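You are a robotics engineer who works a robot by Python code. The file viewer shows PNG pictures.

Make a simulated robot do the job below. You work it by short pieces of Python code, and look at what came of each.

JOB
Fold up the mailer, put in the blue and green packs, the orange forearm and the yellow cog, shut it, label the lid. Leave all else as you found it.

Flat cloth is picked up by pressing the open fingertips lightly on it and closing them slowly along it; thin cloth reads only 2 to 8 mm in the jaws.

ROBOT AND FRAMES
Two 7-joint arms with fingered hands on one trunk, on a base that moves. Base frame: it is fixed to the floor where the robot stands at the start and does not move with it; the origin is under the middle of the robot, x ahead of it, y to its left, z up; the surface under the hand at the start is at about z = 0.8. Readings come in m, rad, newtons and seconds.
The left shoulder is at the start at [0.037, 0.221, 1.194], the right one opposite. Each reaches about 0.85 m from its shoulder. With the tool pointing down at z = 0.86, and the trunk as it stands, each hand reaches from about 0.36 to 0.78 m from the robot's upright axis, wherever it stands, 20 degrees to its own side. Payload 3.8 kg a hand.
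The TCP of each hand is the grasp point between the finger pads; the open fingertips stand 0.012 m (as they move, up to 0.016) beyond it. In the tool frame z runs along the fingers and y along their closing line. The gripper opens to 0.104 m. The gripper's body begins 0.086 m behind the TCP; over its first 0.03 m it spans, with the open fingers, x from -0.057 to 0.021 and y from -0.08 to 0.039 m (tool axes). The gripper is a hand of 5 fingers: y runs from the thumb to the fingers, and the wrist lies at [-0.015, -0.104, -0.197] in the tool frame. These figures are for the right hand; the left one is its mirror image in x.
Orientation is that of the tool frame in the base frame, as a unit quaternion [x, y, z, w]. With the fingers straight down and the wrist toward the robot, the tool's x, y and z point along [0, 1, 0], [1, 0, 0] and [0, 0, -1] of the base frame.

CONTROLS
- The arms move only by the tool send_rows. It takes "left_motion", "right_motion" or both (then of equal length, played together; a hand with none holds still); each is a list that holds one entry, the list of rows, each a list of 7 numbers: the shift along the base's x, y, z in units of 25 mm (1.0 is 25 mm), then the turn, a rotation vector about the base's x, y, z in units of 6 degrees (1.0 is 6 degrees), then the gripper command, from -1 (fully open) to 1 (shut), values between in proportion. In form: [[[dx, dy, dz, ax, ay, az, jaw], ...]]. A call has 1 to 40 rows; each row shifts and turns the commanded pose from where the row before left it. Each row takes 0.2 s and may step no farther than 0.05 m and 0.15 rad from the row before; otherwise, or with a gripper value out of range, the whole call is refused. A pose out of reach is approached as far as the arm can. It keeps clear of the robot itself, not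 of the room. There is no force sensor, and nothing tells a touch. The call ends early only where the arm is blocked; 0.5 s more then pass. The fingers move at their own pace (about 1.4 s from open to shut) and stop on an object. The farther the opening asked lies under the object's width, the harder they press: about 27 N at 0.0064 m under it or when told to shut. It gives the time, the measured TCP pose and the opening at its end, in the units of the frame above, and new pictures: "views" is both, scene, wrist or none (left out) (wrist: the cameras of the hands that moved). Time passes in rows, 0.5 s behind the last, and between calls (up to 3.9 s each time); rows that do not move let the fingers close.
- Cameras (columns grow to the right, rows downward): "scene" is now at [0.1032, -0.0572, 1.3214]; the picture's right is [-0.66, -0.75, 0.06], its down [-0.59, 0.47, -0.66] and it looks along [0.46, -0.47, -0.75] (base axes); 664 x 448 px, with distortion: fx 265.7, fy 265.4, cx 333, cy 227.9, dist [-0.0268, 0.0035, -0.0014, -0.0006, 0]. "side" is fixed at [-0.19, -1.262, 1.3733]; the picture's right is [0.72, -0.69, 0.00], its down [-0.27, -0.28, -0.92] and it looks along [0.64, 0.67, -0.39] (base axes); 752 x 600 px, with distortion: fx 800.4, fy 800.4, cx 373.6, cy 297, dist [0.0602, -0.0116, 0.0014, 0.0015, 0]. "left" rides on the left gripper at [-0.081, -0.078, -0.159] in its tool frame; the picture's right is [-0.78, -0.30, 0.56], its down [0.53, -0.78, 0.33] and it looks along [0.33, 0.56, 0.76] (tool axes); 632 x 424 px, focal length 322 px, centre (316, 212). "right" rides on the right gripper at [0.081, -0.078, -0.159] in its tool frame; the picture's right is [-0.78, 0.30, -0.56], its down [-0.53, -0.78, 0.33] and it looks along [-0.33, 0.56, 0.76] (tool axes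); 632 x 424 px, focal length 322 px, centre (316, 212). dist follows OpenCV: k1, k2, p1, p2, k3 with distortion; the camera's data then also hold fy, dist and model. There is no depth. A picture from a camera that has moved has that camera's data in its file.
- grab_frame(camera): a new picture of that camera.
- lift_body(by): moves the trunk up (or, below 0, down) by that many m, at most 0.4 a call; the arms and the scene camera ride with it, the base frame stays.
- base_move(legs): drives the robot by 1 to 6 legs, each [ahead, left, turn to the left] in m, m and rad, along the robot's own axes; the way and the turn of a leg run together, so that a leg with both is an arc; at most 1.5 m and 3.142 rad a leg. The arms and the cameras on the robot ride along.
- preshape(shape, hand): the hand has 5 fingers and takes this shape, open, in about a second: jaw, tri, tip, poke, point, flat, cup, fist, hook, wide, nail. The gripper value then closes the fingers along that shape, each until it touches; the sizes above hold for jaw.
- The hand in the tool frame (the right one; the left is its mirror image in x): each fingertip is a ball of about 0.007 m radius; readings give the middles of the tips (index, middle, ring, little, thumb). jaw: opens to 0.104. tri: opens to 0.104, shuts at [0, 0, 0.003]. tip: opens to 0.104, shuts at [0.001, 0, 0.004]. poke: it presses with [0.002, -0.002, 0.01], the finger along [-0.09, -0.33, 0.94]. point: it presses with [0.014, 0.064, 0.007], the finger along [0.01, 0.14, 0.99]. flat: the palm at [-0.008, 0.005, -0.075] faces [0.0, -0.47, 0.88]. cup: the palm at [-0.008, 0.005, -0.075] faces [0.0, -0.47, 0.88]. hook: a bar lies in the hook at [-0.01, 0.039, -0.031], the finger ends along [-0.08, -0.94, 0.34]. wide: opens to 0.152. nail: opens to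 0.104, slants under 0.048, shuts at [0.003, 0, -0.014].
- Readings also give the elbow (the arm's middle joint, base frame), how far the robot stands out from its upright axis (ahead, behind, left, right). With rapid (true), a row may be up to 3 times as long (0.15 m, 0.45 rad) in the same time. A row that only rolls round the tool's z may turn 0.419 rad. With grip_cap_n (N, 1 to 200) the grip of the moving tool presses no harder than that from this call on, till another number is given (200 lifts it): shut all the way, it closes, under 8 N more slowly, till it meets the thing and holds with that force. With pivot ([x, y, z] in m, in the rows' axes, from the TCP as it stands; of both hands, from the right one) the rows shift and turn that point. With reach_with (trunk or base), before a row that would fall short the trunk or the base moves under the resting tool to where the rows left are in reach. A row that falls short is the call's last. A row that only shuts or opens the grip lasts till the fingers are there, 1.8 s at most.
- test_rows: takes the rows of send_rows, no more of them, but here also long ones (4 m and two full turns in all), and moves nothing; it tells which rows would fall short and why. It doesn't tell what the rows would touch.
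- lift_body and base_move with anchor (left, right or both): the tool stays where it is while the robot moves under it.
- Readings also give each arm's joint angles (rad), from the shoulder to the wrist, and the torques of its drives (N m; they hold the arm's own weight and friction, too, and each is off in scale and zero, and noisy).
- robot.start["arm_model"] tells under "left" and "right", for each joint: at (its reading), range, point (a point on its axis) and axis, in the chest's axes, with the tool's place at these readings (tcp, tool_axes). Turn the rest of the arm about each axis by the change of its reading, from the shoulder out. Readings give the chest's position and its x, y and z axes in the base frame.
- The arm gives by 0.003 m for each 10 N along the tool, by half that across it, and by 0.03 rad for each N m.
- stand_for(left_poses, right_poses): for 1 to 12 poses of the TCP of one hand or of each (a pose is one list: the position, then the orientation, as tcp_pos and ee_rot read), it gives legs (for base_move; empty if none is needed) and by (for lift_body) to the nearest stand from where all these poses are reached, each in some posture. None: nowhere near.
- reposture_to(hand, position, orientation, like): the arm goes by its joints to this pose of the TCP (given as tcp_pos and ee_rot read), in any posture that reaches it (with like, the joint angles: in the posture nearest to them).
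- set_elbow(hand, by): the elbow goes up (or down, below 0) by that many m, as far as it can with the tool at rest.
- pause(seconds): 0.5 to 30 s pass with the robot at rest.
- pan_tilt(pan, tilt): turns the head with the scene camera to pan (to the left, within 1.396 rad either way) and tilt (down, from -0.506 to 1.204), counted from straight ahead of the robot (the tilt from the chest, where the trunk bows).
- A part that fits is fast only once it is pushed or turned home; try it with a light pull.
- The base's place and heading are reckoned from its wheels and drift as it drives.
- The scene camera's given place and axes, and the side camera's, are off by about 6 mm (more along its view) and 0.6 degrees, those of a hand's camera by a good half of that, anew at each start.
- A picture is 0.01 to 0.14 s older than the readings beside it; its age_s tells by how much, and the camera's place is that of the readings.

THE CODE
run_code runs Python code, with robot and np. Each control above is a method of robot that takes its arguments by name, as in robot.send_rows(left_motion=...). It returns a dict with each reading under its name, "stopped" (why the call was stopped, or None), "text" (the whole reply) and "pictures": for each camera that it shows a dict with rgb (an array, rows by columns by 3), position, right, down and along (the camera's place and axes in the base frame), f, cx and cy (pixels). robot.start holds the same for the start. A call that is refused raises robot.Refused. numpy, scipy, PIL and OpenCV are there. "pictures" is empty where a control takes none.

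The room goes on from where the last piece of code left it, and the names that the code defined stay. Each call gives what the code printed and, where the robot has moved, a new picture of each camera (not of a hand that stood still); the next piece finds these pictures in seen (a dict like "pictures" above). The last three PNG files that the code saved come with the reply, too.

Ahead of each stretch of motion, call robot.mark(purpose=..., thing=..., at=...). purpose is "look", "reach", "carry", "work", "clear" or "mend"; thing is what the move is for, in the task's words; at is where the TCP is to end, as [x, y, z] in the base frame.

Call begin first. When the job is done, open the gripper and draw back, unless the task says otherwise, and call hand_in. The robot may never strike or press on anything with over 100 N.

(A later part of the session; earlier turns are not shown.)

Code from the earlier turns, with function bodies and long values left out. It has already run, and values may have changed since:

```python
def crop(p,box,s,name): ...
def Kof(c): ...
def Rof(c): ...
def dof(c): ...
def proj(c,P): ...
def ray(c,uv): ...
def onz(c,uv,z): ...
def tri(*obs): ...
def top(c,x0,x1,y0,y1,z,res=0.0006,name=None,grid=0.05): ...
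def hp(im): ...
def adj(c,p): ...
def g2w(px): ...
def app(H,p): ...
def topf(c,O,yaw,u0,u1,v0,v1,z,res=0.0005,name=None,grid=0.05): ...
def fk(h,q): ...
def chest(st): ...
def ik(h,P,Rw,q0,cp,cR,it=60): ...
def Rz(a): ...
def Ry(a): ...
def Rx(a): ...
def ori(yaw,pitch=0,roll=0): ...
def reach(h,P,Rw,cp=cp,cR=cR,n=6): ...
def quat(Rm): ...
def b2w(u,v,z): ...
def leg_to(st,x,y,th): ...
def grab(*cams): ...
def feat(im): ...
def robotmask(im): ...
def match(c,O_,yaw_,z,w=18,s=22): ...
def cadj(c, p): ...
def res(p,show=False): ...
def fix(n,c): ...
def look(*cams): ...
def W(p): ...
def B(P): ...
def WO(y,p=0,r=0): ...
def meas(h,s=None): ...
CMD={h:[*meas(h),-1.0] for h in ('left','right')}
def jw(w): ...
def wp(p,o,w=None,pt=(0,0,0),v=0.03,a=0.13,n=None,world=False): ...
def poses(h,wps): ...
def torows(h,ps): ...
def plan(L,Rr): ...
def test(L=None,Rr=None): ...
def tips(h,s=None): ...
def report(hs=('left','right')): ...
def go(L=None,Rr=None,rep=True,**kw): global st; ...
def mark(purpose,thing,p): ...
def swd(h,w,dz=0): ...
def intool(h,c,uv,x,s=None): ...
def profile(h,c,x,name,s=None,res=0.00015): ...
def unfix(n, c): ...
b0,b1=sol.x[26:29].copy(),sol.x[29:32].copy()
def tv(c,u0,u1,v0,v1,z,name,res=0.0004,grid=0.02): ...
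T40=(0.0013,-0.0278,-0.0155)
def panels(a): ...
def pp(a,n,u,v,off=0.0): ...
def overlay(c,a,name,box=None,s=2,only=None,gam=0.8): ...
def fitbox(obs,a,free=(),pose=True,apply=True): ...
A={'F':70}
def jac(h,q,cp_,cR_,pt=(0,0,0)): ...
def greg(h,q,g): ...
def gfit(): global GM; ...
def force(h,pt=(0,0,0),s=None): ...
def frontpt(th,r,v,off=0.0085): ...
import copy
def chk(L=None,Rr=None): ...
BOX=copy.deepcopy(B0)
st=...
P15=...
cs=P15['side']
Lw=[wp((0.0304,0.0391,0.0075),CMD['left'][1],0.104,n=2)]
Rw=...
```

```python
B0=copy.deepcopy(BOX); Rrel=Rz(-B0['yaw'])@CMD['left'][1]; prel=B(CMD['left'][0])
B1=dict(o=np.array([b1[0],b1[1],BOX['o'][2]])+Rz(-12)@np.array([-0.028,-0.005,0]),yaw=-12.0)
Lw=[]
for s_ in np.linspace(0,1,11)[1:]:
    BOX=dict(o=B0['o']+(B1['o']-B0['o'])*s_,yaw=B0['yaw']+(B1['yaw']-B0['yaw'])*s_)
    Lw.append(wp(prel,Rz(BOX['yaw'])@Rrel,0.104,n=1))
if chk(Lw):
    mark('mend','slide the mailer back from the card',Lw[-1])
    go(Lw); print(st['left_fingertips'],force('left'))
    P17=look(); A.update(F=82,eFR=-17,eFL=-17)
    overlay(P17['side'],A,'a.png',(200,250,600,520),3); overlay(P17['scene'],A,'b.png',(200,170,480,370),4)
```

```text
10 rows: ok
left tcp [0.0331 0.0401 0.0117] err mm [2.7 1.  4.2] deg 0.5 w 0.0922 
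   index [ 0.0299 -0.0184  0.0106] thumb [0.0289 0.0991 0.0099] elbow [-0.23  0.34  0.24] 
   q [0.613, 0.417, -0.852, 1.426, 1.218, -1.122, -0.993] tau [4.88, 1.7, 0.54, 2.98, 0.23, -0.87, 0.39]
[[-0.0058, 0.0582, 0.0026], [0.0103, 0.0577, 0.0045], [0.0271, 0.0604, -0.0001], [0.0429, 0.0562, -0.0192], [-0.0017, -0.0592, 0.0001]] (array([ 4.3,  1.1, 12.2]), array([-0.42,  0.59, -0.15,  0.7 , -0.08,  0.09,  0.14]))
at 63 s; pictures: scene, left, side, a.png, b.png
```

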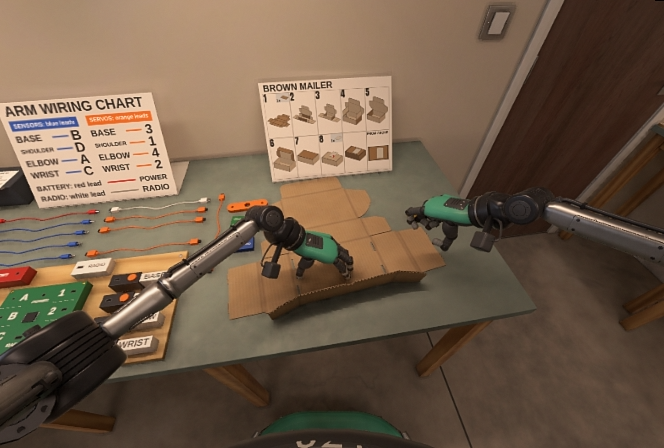

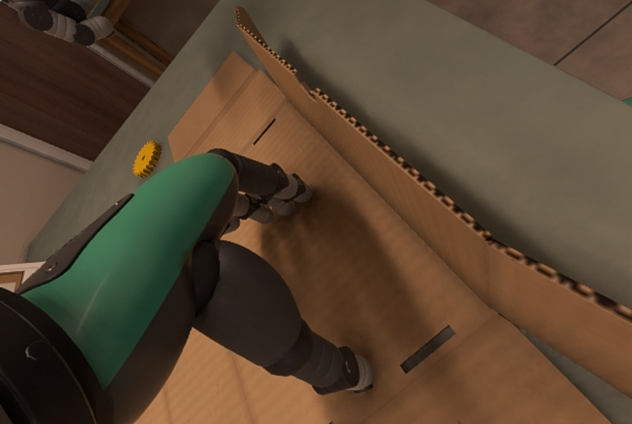

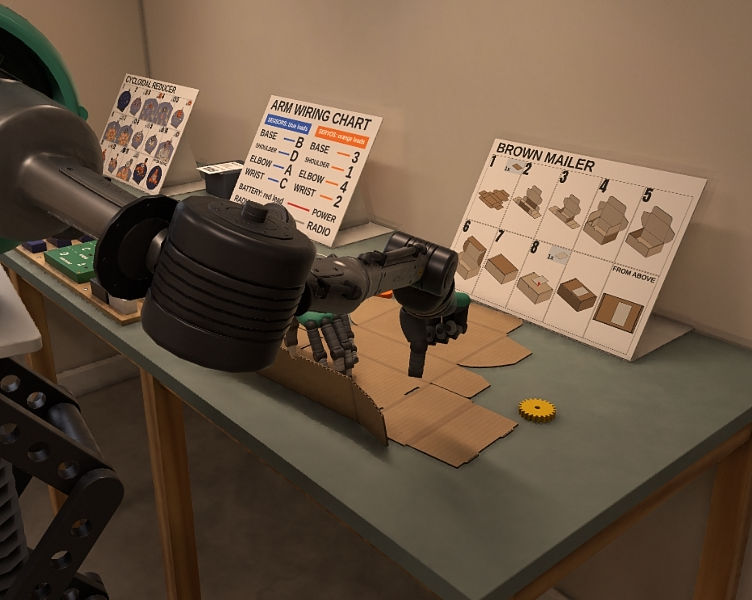

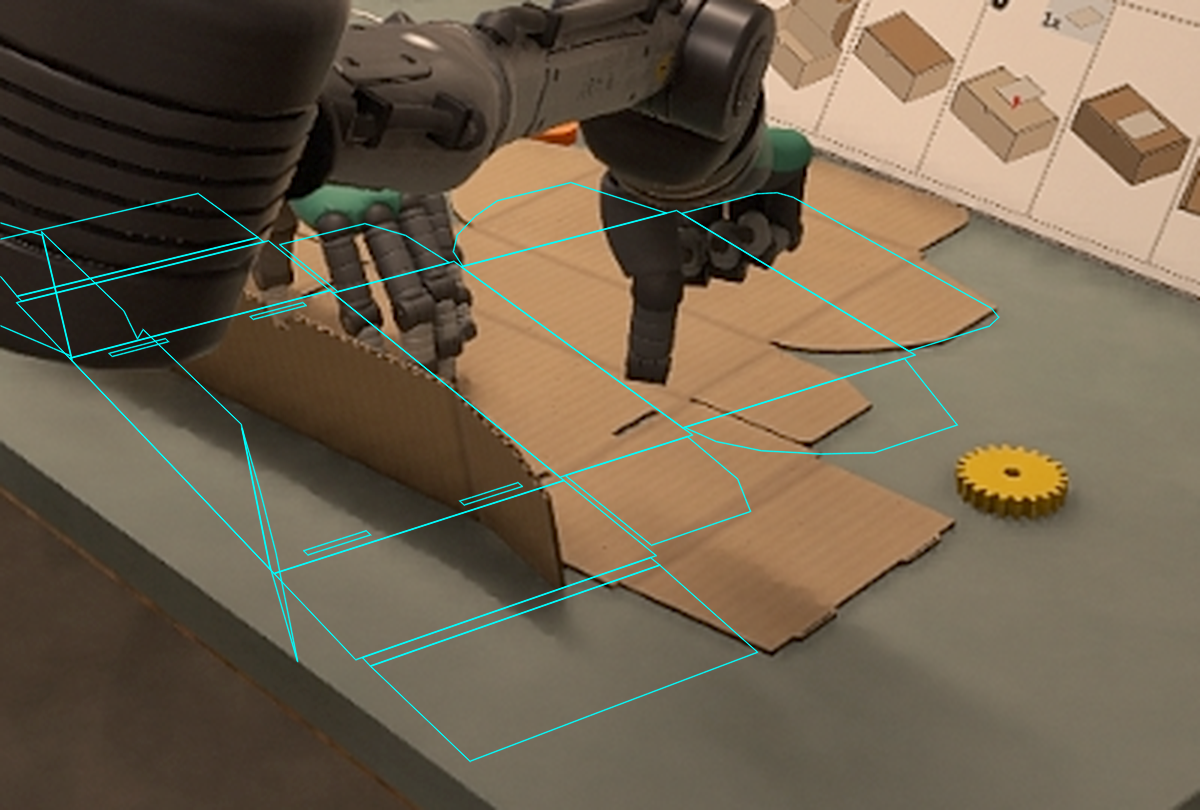

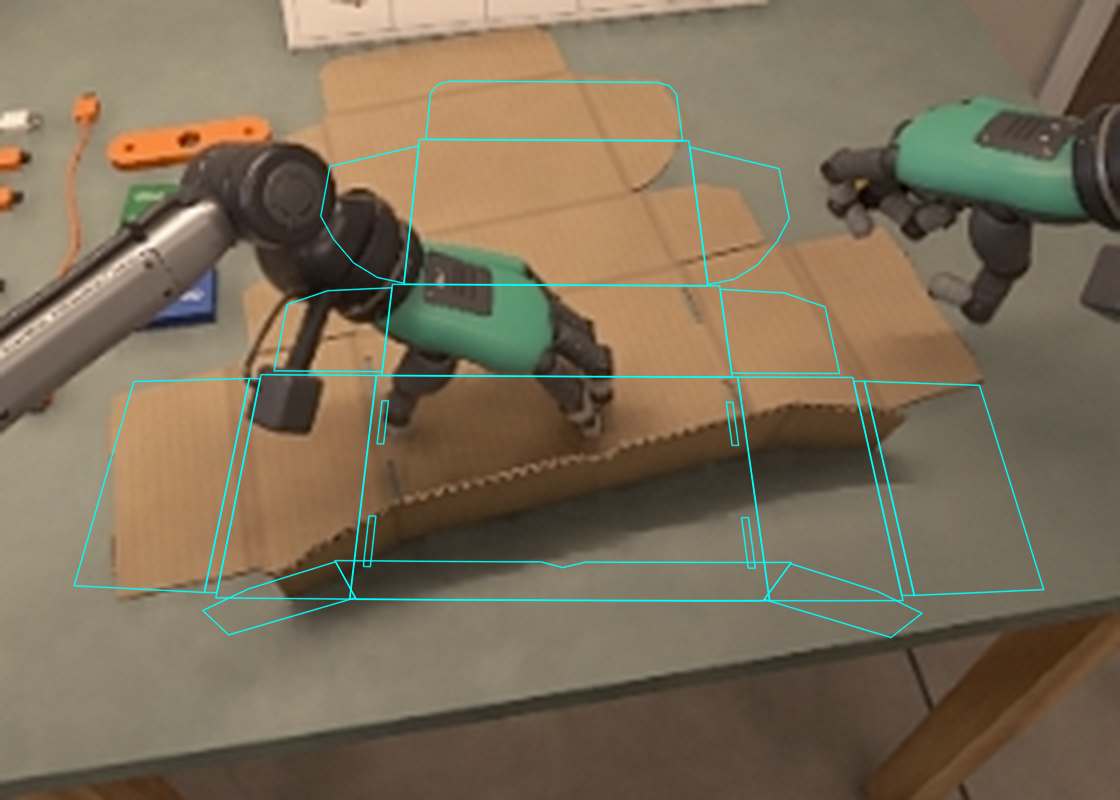

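```python
BOX=copy.deepcopy(B0)
Lw=[wp(B(CMD['left'][0])+np.array([0,0,0.013]),CMD['left'][1],0.104,n=1),wp((-0.045,-0.026,0.019),(-87,0,0),0.104,v=0.015)]
oh=Ry(8)@ori(-87,0)
Lw[-1]['R']=Rz(BOX['yaw'])@oh
Lw.append(wp((-0.062,-0.026,0.019),Rz(BOX['yaw'])@oh,0.104,v=0.009))
for s_ in np.linspace(0,1,11)[1:]:
    BOX=dict(o=B0['o']+(B1['o']-B0['o'])*s_,yaw=B0['yaw']+(B1['yaw']-B0['yaw'])*s_)
    Lw.append(wp((-0.062,-0.026,0.019),Rz(BOX['yaw'])@oh,0.104,n=1))
if chk(Lw):
    mark('mend','slide the mailer back from the card',Lw[-1])
    go(Lw); print(st['left_fingertips'],force('left'))
    P18=look()
    overlay(P18['side'],A,'a.png',(180,250,580,520),3); overlay(P18['scene'],A,'b.png',(200,170,480,370),4)
```

```text
18 rows: ok
left tcp [-0.0628 -0.0253  0.0158] err mm [-0.8  0.7 -3.2] deg 0.2 w 0.0975 
   index [-0.0659 -0.0792  0.0125] thumb [-0.0656  0.0332  0.0155] elbow [-0.25  0.32  0.22] 
   q [0.538, 0.372, -0.953, 1.623, 1.101, -1.192, -0.667] tau [9.07, -0.97, 3.49, 4.93, 0.4, -0.18, 0.16]
[[-0.0054, 0.0537, 0.0036], [0.0115, 0.0593, 0.0043], [0.0271, 0.0604, -0.0001], [0.0429, 0.0562, -0.0192], [0.0002, -0.0585, 0.0008]] (array([ 1.6, -0.6,  3.5]), array([ 0.31, -0.76, -0.28,  0.32, -0.15, -0.09, -0.02]))
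at 69 s; pictures: scene, left, side, a.png, b.png
```

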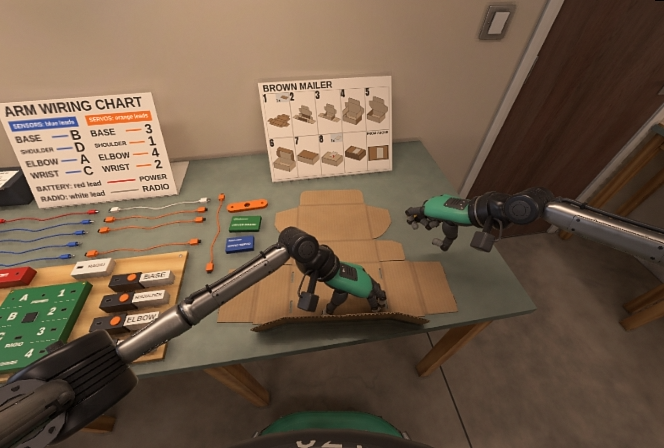

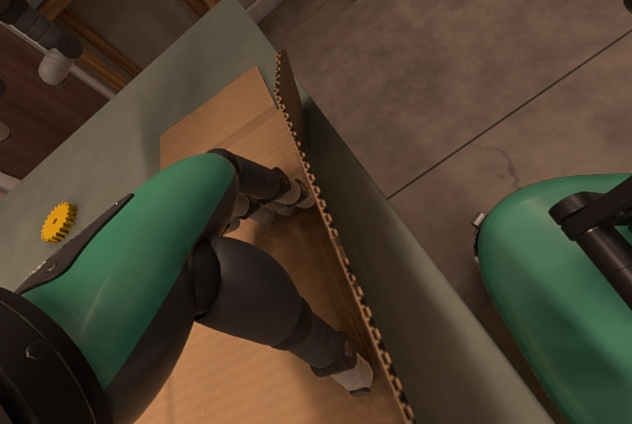

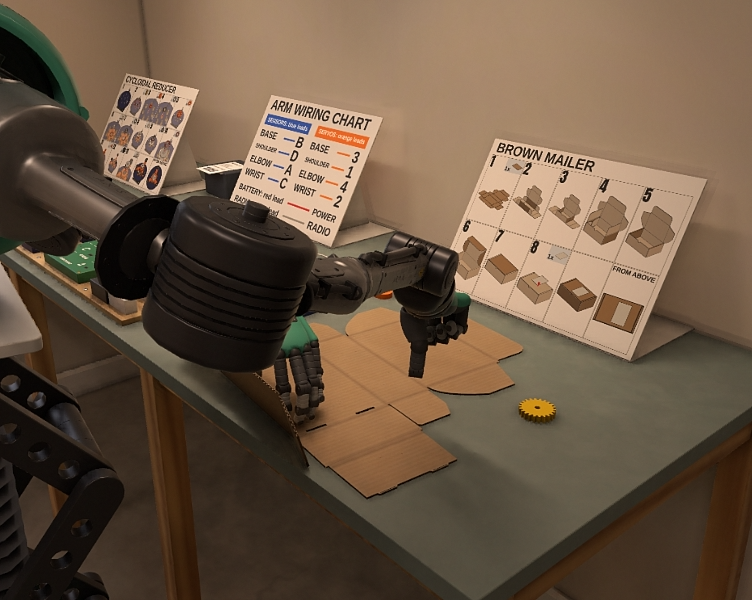

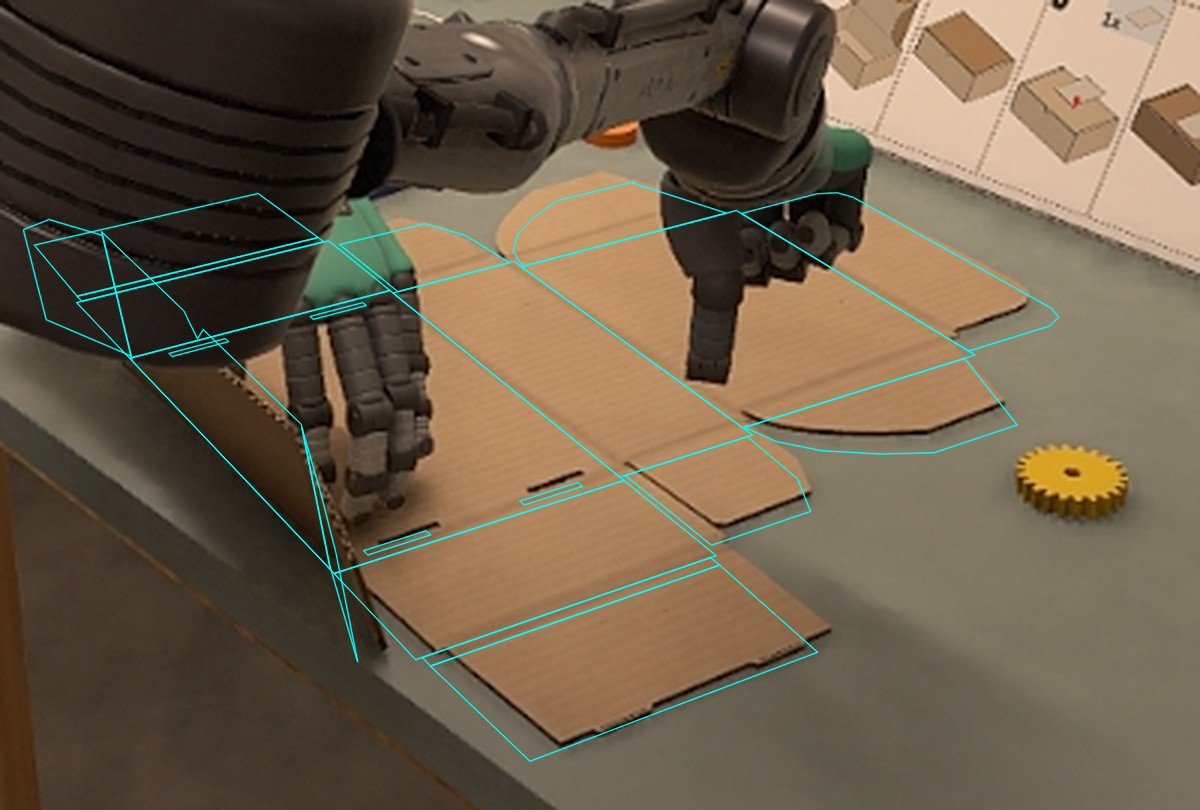

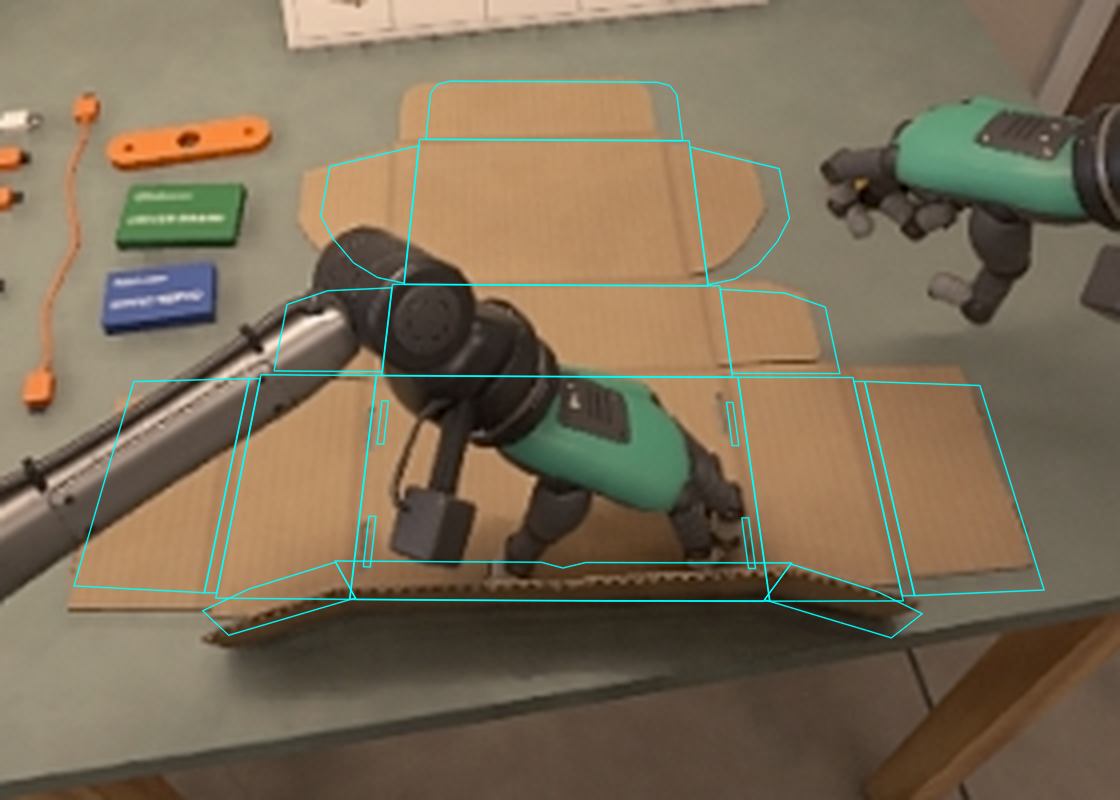

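```python
cs=P18['side']; cc=P18['scene']
fitbox([(cs,(180+831/3,250+630/3),'iR',.068,-.272),(cs,(180+562/3,250+742/3),'iR',-.068,-.272),(cs,(180+1004/3,250+401/3),'flR',.263,-.171),(cs,(180+810/3,250+490/3),'eBR',.131,-.183),(cs,(180+555/3,250+480/3),'base',.0395,-.109),(cc,(200+69/4,170+609/4),'iL',-.068,.272),(cc,(200+305/4,170+173/4),'flL',.263,.171),(cc,(200+1032/4,170+568/4),'iR',-.068,-.272)],A,[])
print(BOX); report()
T35=(0.002,-0.0255,-0.0152)
nrm=np.array([0.61,0.79,0]); E=np.array([0.18,-0.1515,0])
IL=(-0.003,0.059,0.0035)
Lw=[wp((-0.055,-0.02,0.10),(-75,0),0.104,v=0.03),wp((-0.079,-0.025,0.10),(-10,5),0.104,v=0.03,a=0.14),wp((-0.018,-0.035,0.03),(0,8),0.104,pt=IL),wp((-0.018,-0.035,0.012),(0,8),0.104,pt=IL,v=0.008)]
Rw=[wp(E-0.02*nrm+[0,0,0.03],(52,10),0.035,pt=T35,v=0.02)]
chk(Lw,Rw); print(swd('right',Rw[-1]))
```

```text
shift [0.0006 0.0047] turn 3.05 {} res [0.5 1.  0.4 0.8 0.7 1.4 0.8 1.4]
{'o': array([ 0.4434, -0.4539,  0.8014]), 'yaw': np.float64(-8.95164211832266)}
left tcp [-0.0649 -0.0266  0.0158] err mm [-0.7  0.8 -3.2] deg 0.2 w 0.0975 
   index [-0.0709 -0.0803  0.0125] thumb [-0.0646  0.0319  0.0155] elbow [-0.23  0.33  0.22] 
   q [0.538, 0.372, -0.953, 1.623, 1.101, -1.192, -0.667] tau [9.07, -0.97, 3.49, 4.93, 0.4, -0.18, 0.16]
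right tcp [ 0.0661 -0.1954  0.1075] err mm [ 3.7  2.1 -6. ] deg 0.5 w 0.0408 
   index [ 0.0826 -0.1774  0.1255] thumb [ 0.0436 -0.2149  0.1175] elbow [-0.3  -0.45  0.38] 
   q [0.981, 1.171, -1.302, 1.805, 1.478, -0.541, -0.302] tau [12.07, 5.4, 5.75, 0.78, 0.14, 1.07, 0.07]
18 rows: ok
0.584
at 69 s; pictures: scene, side
```

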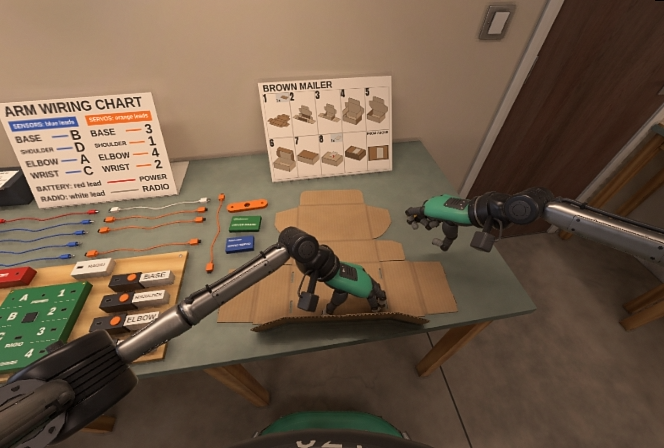

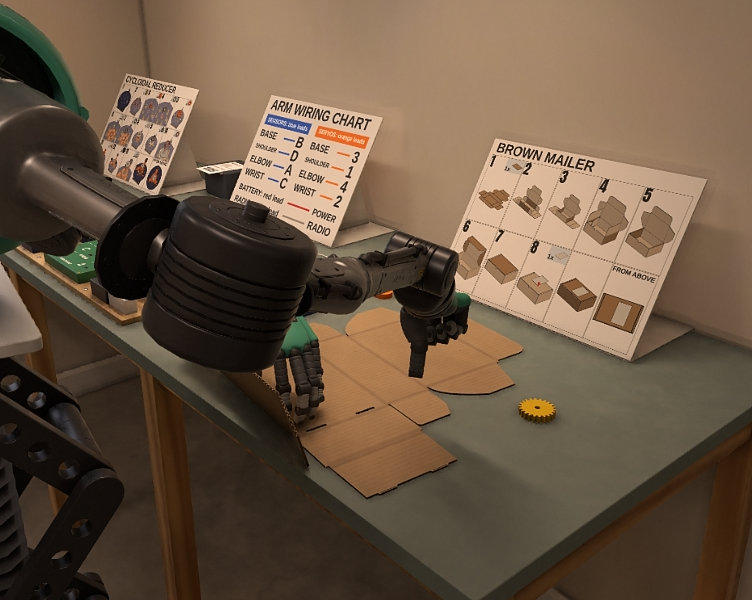

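```python
def rebase(*hs):
    for h in hs: CMD[h][:2]=meas(h)
rebase('left','right')
Lw=[wp((-0.05,-0.02,0.095),(-80,0),0.104,v=0.03),wp((-0.079,-0.03,0.095),(-10,4),0.104,v=0.03,a=0.14),wp((-0.018,-0.035,0.03),(0,4),0.104,pt=IL),wp((-0.018,-0.035,0.013),(0,4),0.104,pt=IL,v=0.008)]
Rw=[wp(E-0.018*nrm+[0,0,0.05],(52,10),0.035,pt=T35,v=0.015),wp(E-0.018*nrm+[0,0,0.016],(52,10),0.035,pt=T35,v=0.01)]
if chk(Lw,Rw):
    mark('reach','mailer lid flap',Rw[-1])
    go(Lw,Rw); print(st['right_fingertips'],force('left'),force('right')); print(tips('left'))
    P19=look()
    overlay(P19['side'],A,'a.png',(180,250,580,520),3); overlay(P19['right'],A,'b.png',(150,130,450,424),3.5)
```

```text
18 rows: ok
left tcp [-0.0769 -0.0313  0.0111] err mm [ 0.2  0.7 -1.3] deg 0.4 w 0.0989 
   index [-0.0201 -0.0384  0.0123] thumb [-0.1352 -0.0309  0.0065] elbow [-0.34  0.28  0.16] 
   q [0.122, 0.159, -1.03, 1.871, -0.476, -1.438, 1.086] tau [5.95, -4.35, 1.26, 6.81, -0.67, 0.6, 0.22]
right tcp [ 0.1858 -0.1466  0.0053] err mm [-1.9 -1.5 -0.2] deg 0.3 w 0.036 
   index [ 0.1974 -0.1281  0.0231] thumb [ 0.1676 -0.1679  0.0151] elbow [-0.19 -0.32  0.3 ] 
   q [0.953, 0.508, -1.155, 0.852, 1.868, -0.698, -1.122] tau [16.93, 2.04, 4.05, 1.41, 0.67, 0.39, 0.04]
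[[0.0023, 0.0245, -0.0137], [-0.0092, -0.0034, -0.0474], [-0.0251, -0.0067, -0.0555], [-0.0365, -0.0082, -0.0608], [0.0012, -0.0258, -0.0146]] (array([ 0. ,  0.6, -0.2]), array([ 0.43,  0.12, -0.5 , -0.15, -0.04, -0.02,  0.01])) (array([-0.6, -0.6,  1.2]), array([ 1.29, -0.13, -1.44, -0.54,  0.11, -0.01, -0.02]))
[[-0.0201 -0.0384  0.0123]
 [-0.0174 -0.0201  0.0106]
 [-0.0165 -0.0045  0.015 ]
 [-0.0218  0.0113  0.0339]
 [-0.1352 -0.0309  0.0065]]
at 74 s; pictures: scene, right, left, side, a.png, b.png
```

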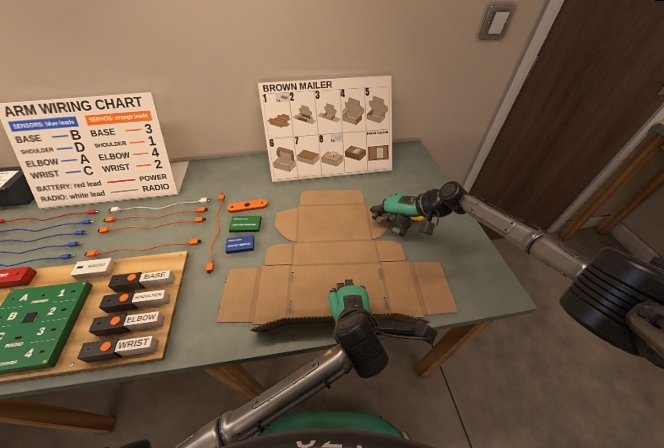

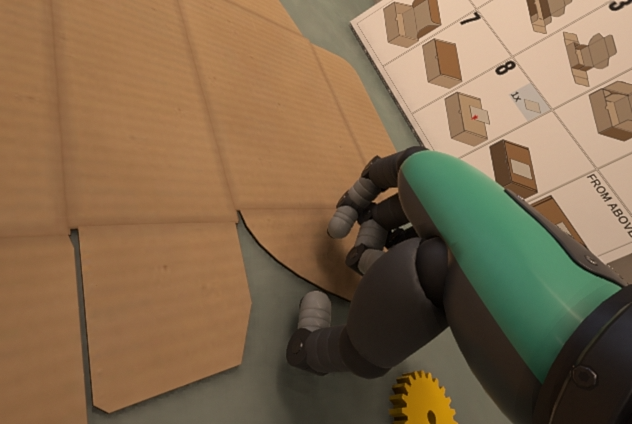

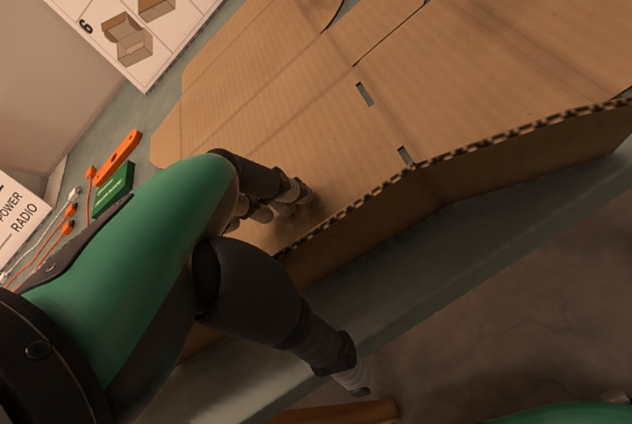

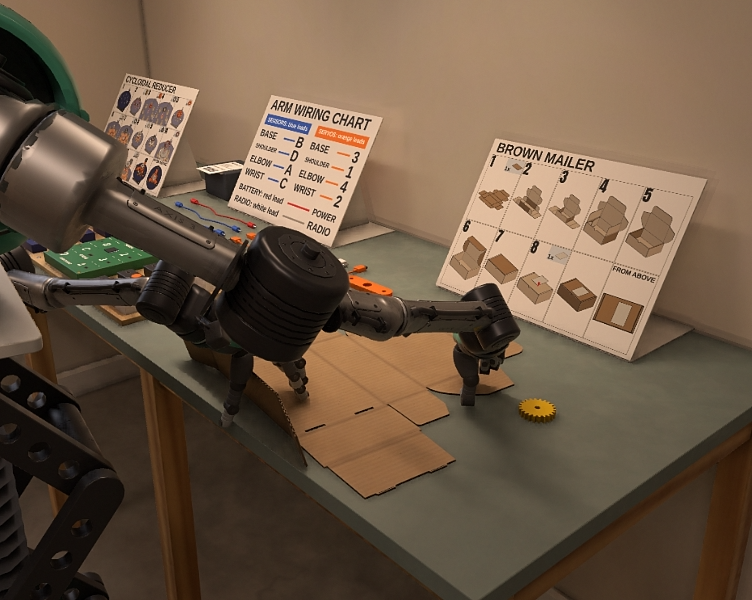

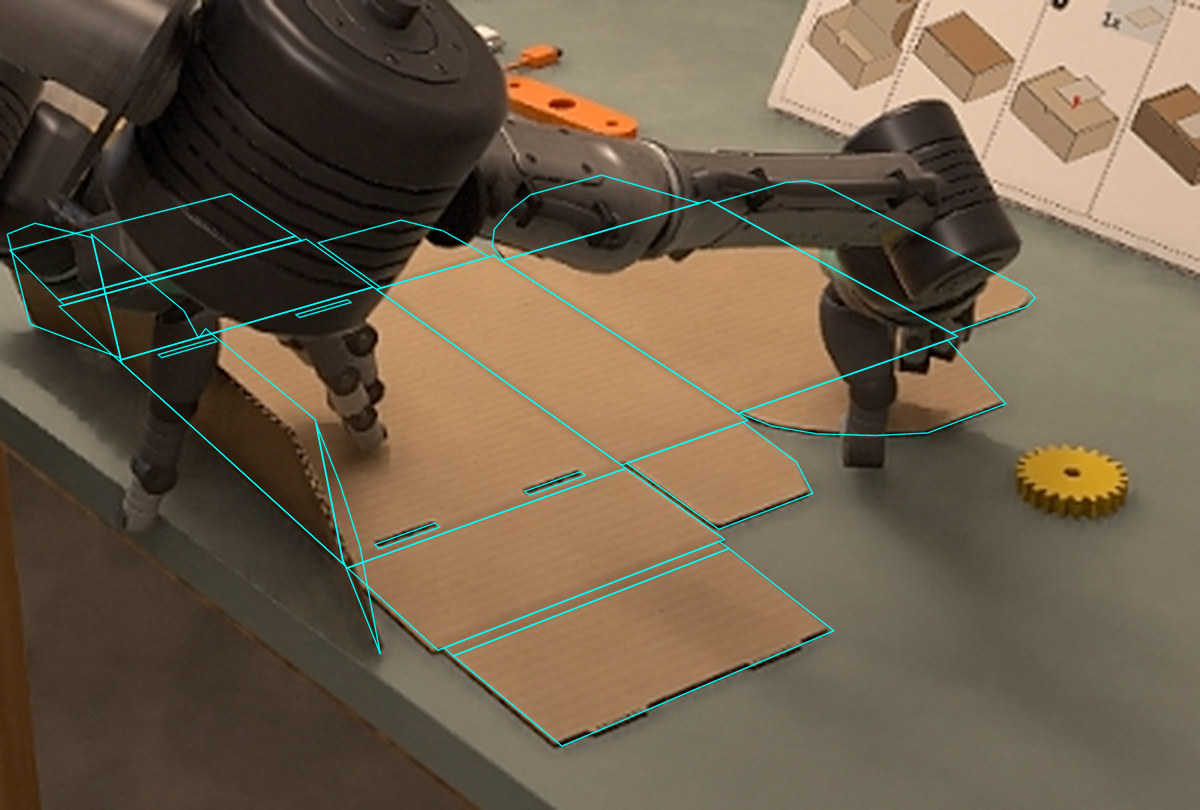

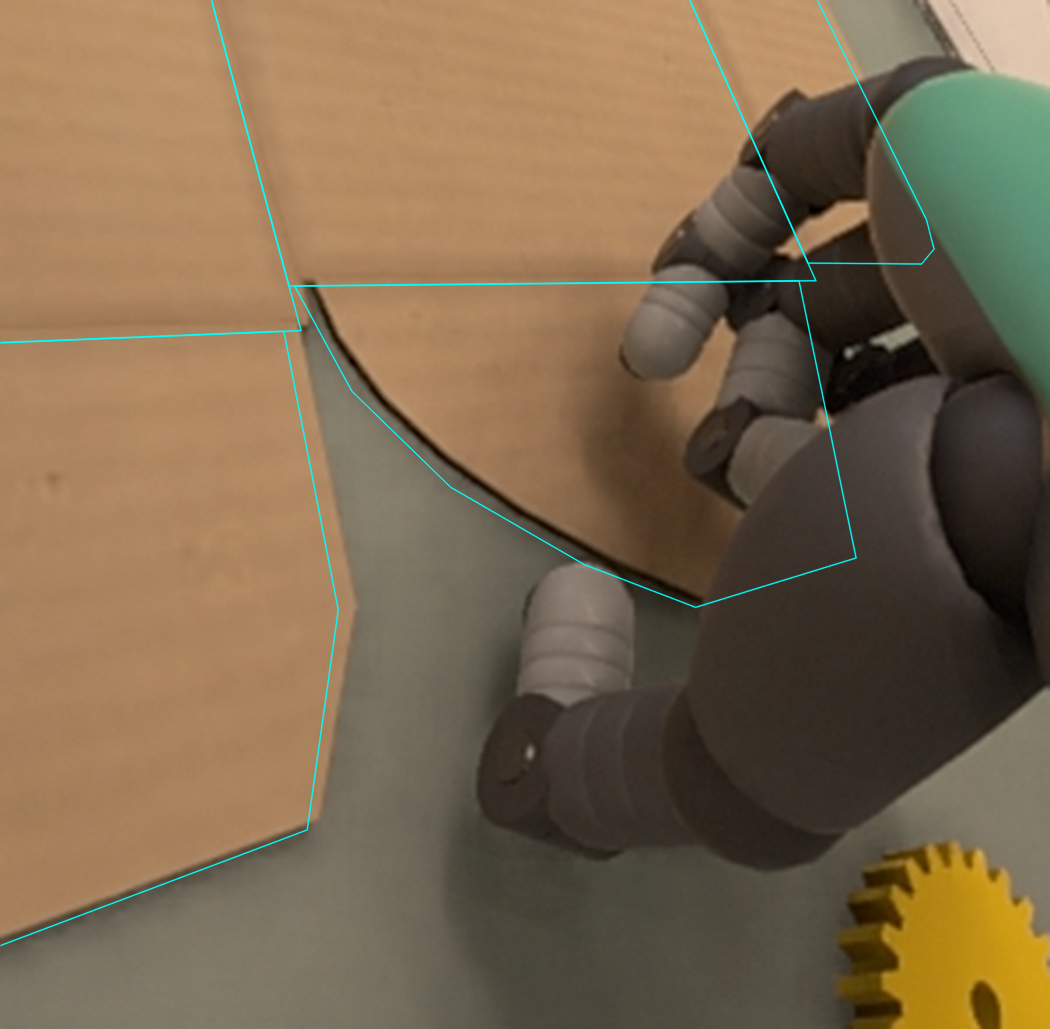

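```python
Lw=[wp((-0.018,-0.035,0.002),(0,4),0.104,pt=IL,v=0.004)]
Rw=[wp(E-0.015*nrm+[0,0,0.006],(52,10),0.035,pt=T35,v=0.004)]
mark('work','get a nail under the lid flap',Rw[-1])
go(Lw,Rw); print(st['right_fingertips'],force('left',IL),force('right',T35)); print(tips('left'))
P20=look('right','scene')
overlay(P20['right'],None,'b.png',(230,230,400,400),6)
```

```text
left tcp [-0.0763 -0.0327  0.0075] err mm [ 0.8 -0.7  6.1] deg 1.1 w 0.0982 
   index [-0.0195 -0.0395  0.0102] thumb [-0.1344 -0.0325  0.0015] elbow [-0.34  0.28  0.16] 
   q [0.117, 0.159, -1.04, 1.85, -0.511, -1.412, 1.114] tau [1.99, -1.63, 1.5, 2.89, 0.67, 0.12, 0.2]
right tcp [ 0.1858 -0.1433 -0.0021] err mm [-3.7 -0.6  2.4] deg 0.1 w 0.036 
   index [ 0.1973 -0.1248  0.0157] thumb [ 0.1676 -0.1646  0.0077] elbow [-0.19 -0.3   0.29] 
   q [0.946, 0.466, -1.138, 0.785, 1.88, -0.703, -1.173] tau [17.14, 2.06, 3.85, 1.38, 0.64, 0.34, 0.08]
[[0.0023, 0.0245, -0.0137], [-0.0092, -0.0034, -0.0474], [-0.0251, -0.0067, -0.0555], [-0.0365, -0.0082, -0.0608], [0.0012, -0.0258, -0.0146]] (array([-2.4,  1.6, 10.6]), array([-0.51,  0.35,  0.13,  0.19, -0.  ,  0.06,  0.12])) (array([-0.2, -0.1,  0.8]), array([ 1.24, -0.19, -1.45, -0.56,  0.08, -0.  ,  0.02]))
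[[-0.0195 -0.0395  0.0102]
 [-0.0166 -0.0211  0.0104]
 [-0.0161 -0.0055  0.013 ]
 [-0.022   0.0103  0.0316]
 [-0.1344 -0.0325  0.0015]]
at 75 s; pictures: scene, right, left, side, b.png
```

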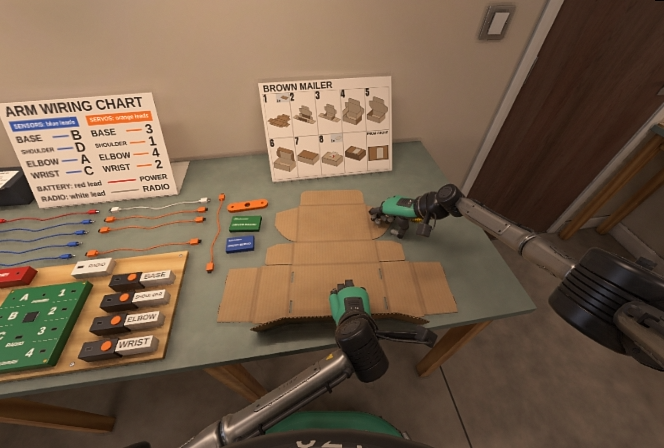

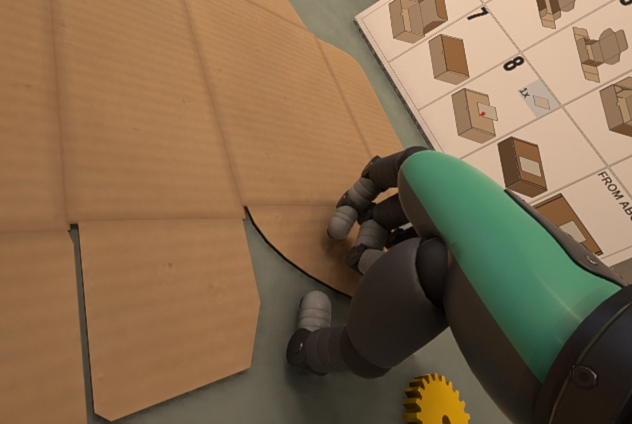

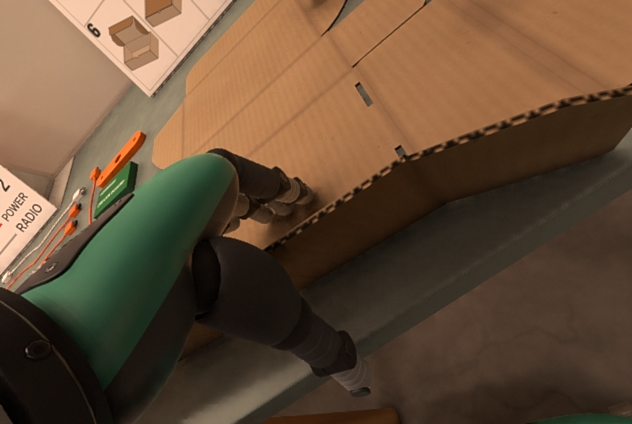

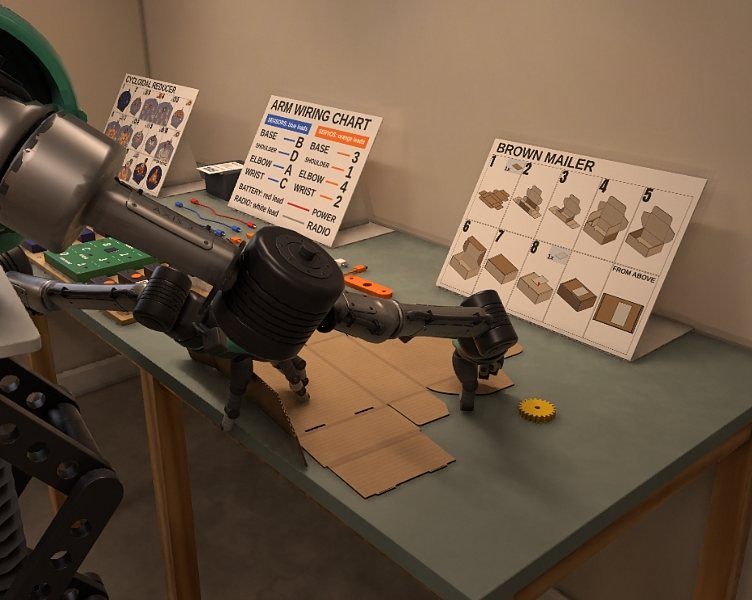

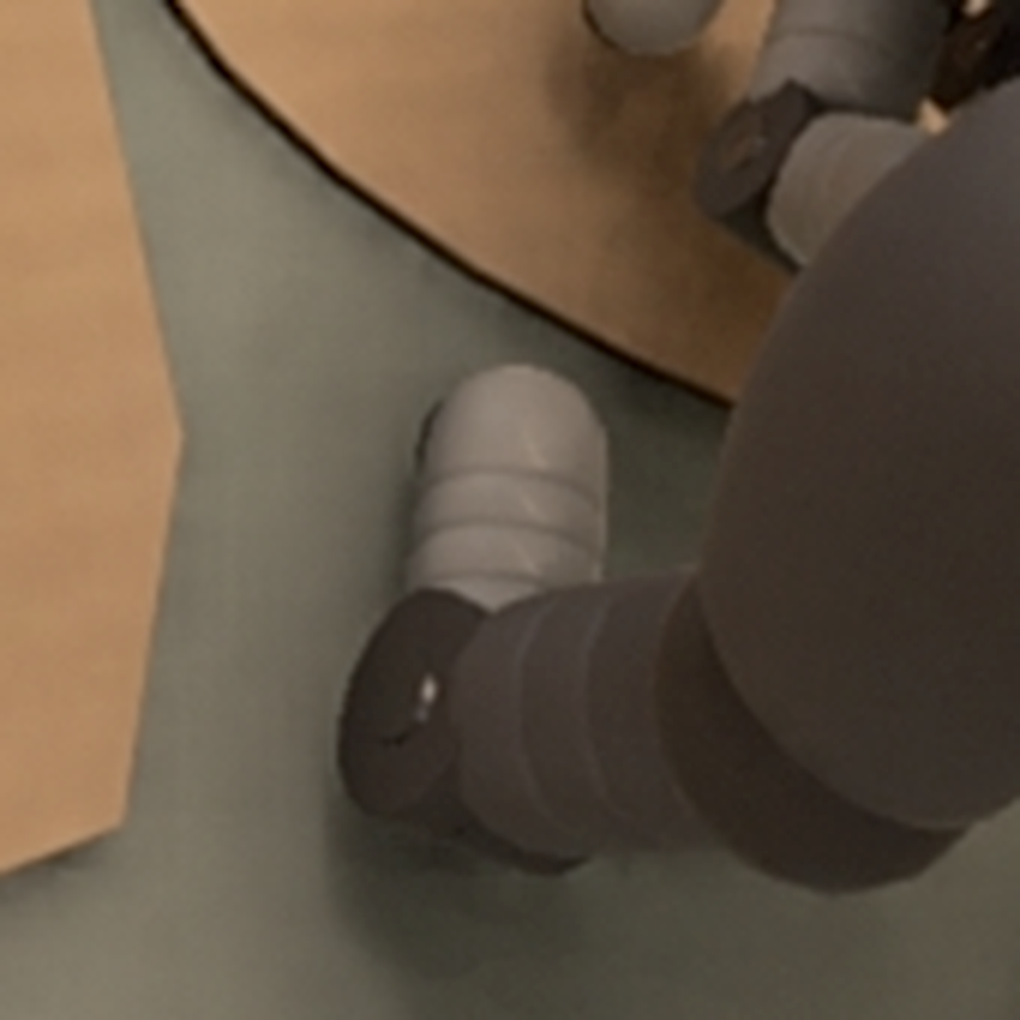

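```python
Rw=[wp(E-0.013*nrm+[0,0,0.0035],(52,10),0.035,pt=T35,v=0.004)]
go(None,Rw); print(st['right_fingertips'],force('right',T35))
```

```text
right tcp [ 0.1882 -0.1428 -0.0039] err mm [-2.5 -1.7  3.1] deg 0.2 w 0.036 
   index [ 0.1998 -0.1244  0.0139] thumb [ 0.1698 -0.1639  0.0071] elbow [-0.19 -0.3   0.3 ] 
   q [0.951, 0.449, -1.133, 0.756, 1.883, -0.709, -1.185] tau [16.83, 1.59, 3.19, 0.97, 0.34, 0.45, 0.02]
[[0.0023, 0.0245, -0.0137], [-0.0092, -0.0034, -0.0474], [-0.0251, -0.0067, -0.0555], [-0.0365, -0.0082, -0.0608], [0.0016, -0.0255, -0.0158]] (array([-1.6, -0.3,  3.3]), array([ 1.64, -0.55, -1.6 , -0.56, -0.05, -0.04,  0.03]))
at 76 s; pictures: scene, side
```

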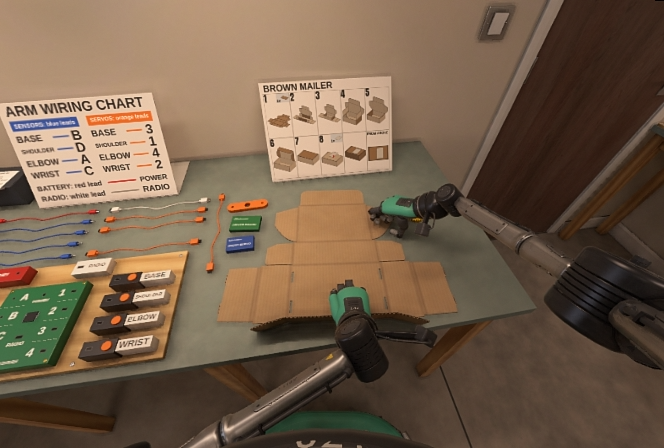

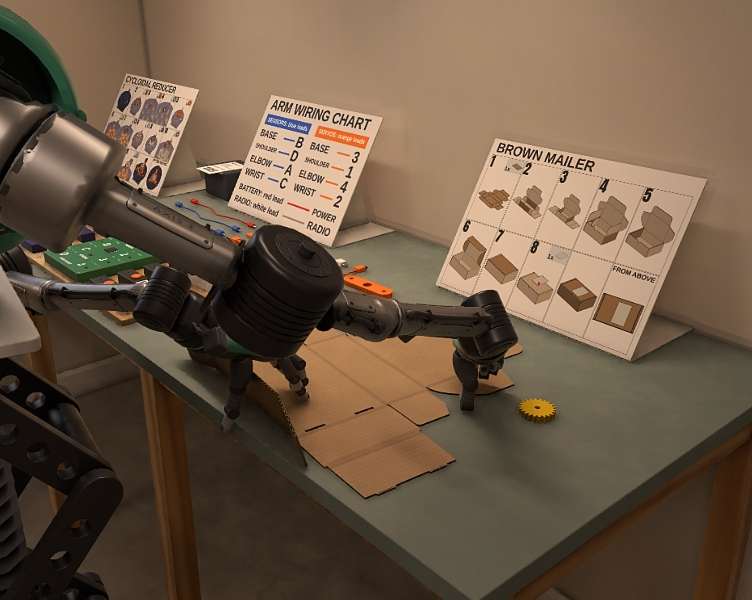

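```python
Rw=[wp(E+0.004*nrm+[0,0,0.0035],(52,10),0.035,pt=T35,v=0.003)]
go(None,Rw); print(st['right_fingertips'],force('right',T35))
P21=look('right','scene','side')
overlay(P21['right'],None,'b.png',(230,230,400,400),6); overlay(P21['side'],A,'a.png',(380,330,540,450),7)
```

```text
right tcp [ 0.1996 -0.1315 -0.0041] err mm [-1.5 -3.8  2.9] deg 0.1 w 0.0361 
   index [ 0.2112 -0.113   0.0136] thumb [ 0.1806 -0.1526  0.0064] elbow [-0.17 -0.28  0.3 ] 
   q [0.979, 0.377, -1.127, 0.66, 1.878, -0.721, -1.208] tau [16.02, -1.35, 2.91, 1.74, 0.68, 0.56, -0.02]
[[0.0023, 0.0245, -0.0137], [-0.0092, -0.0034, -0.0474], [-0.0251, -0.0067, -0.0555], [-0.0365, -0.0082, -0.0608], [0.002, -0.0261, -0.0152]] (array([-3.8, -3.7,  6.2]), array([ 1.23, -0.54, -1.29, -0.7 ,  0.04, -0.05, -0.04]))
at 78 s; pictures: scene, right, side, b.png, a.png
```

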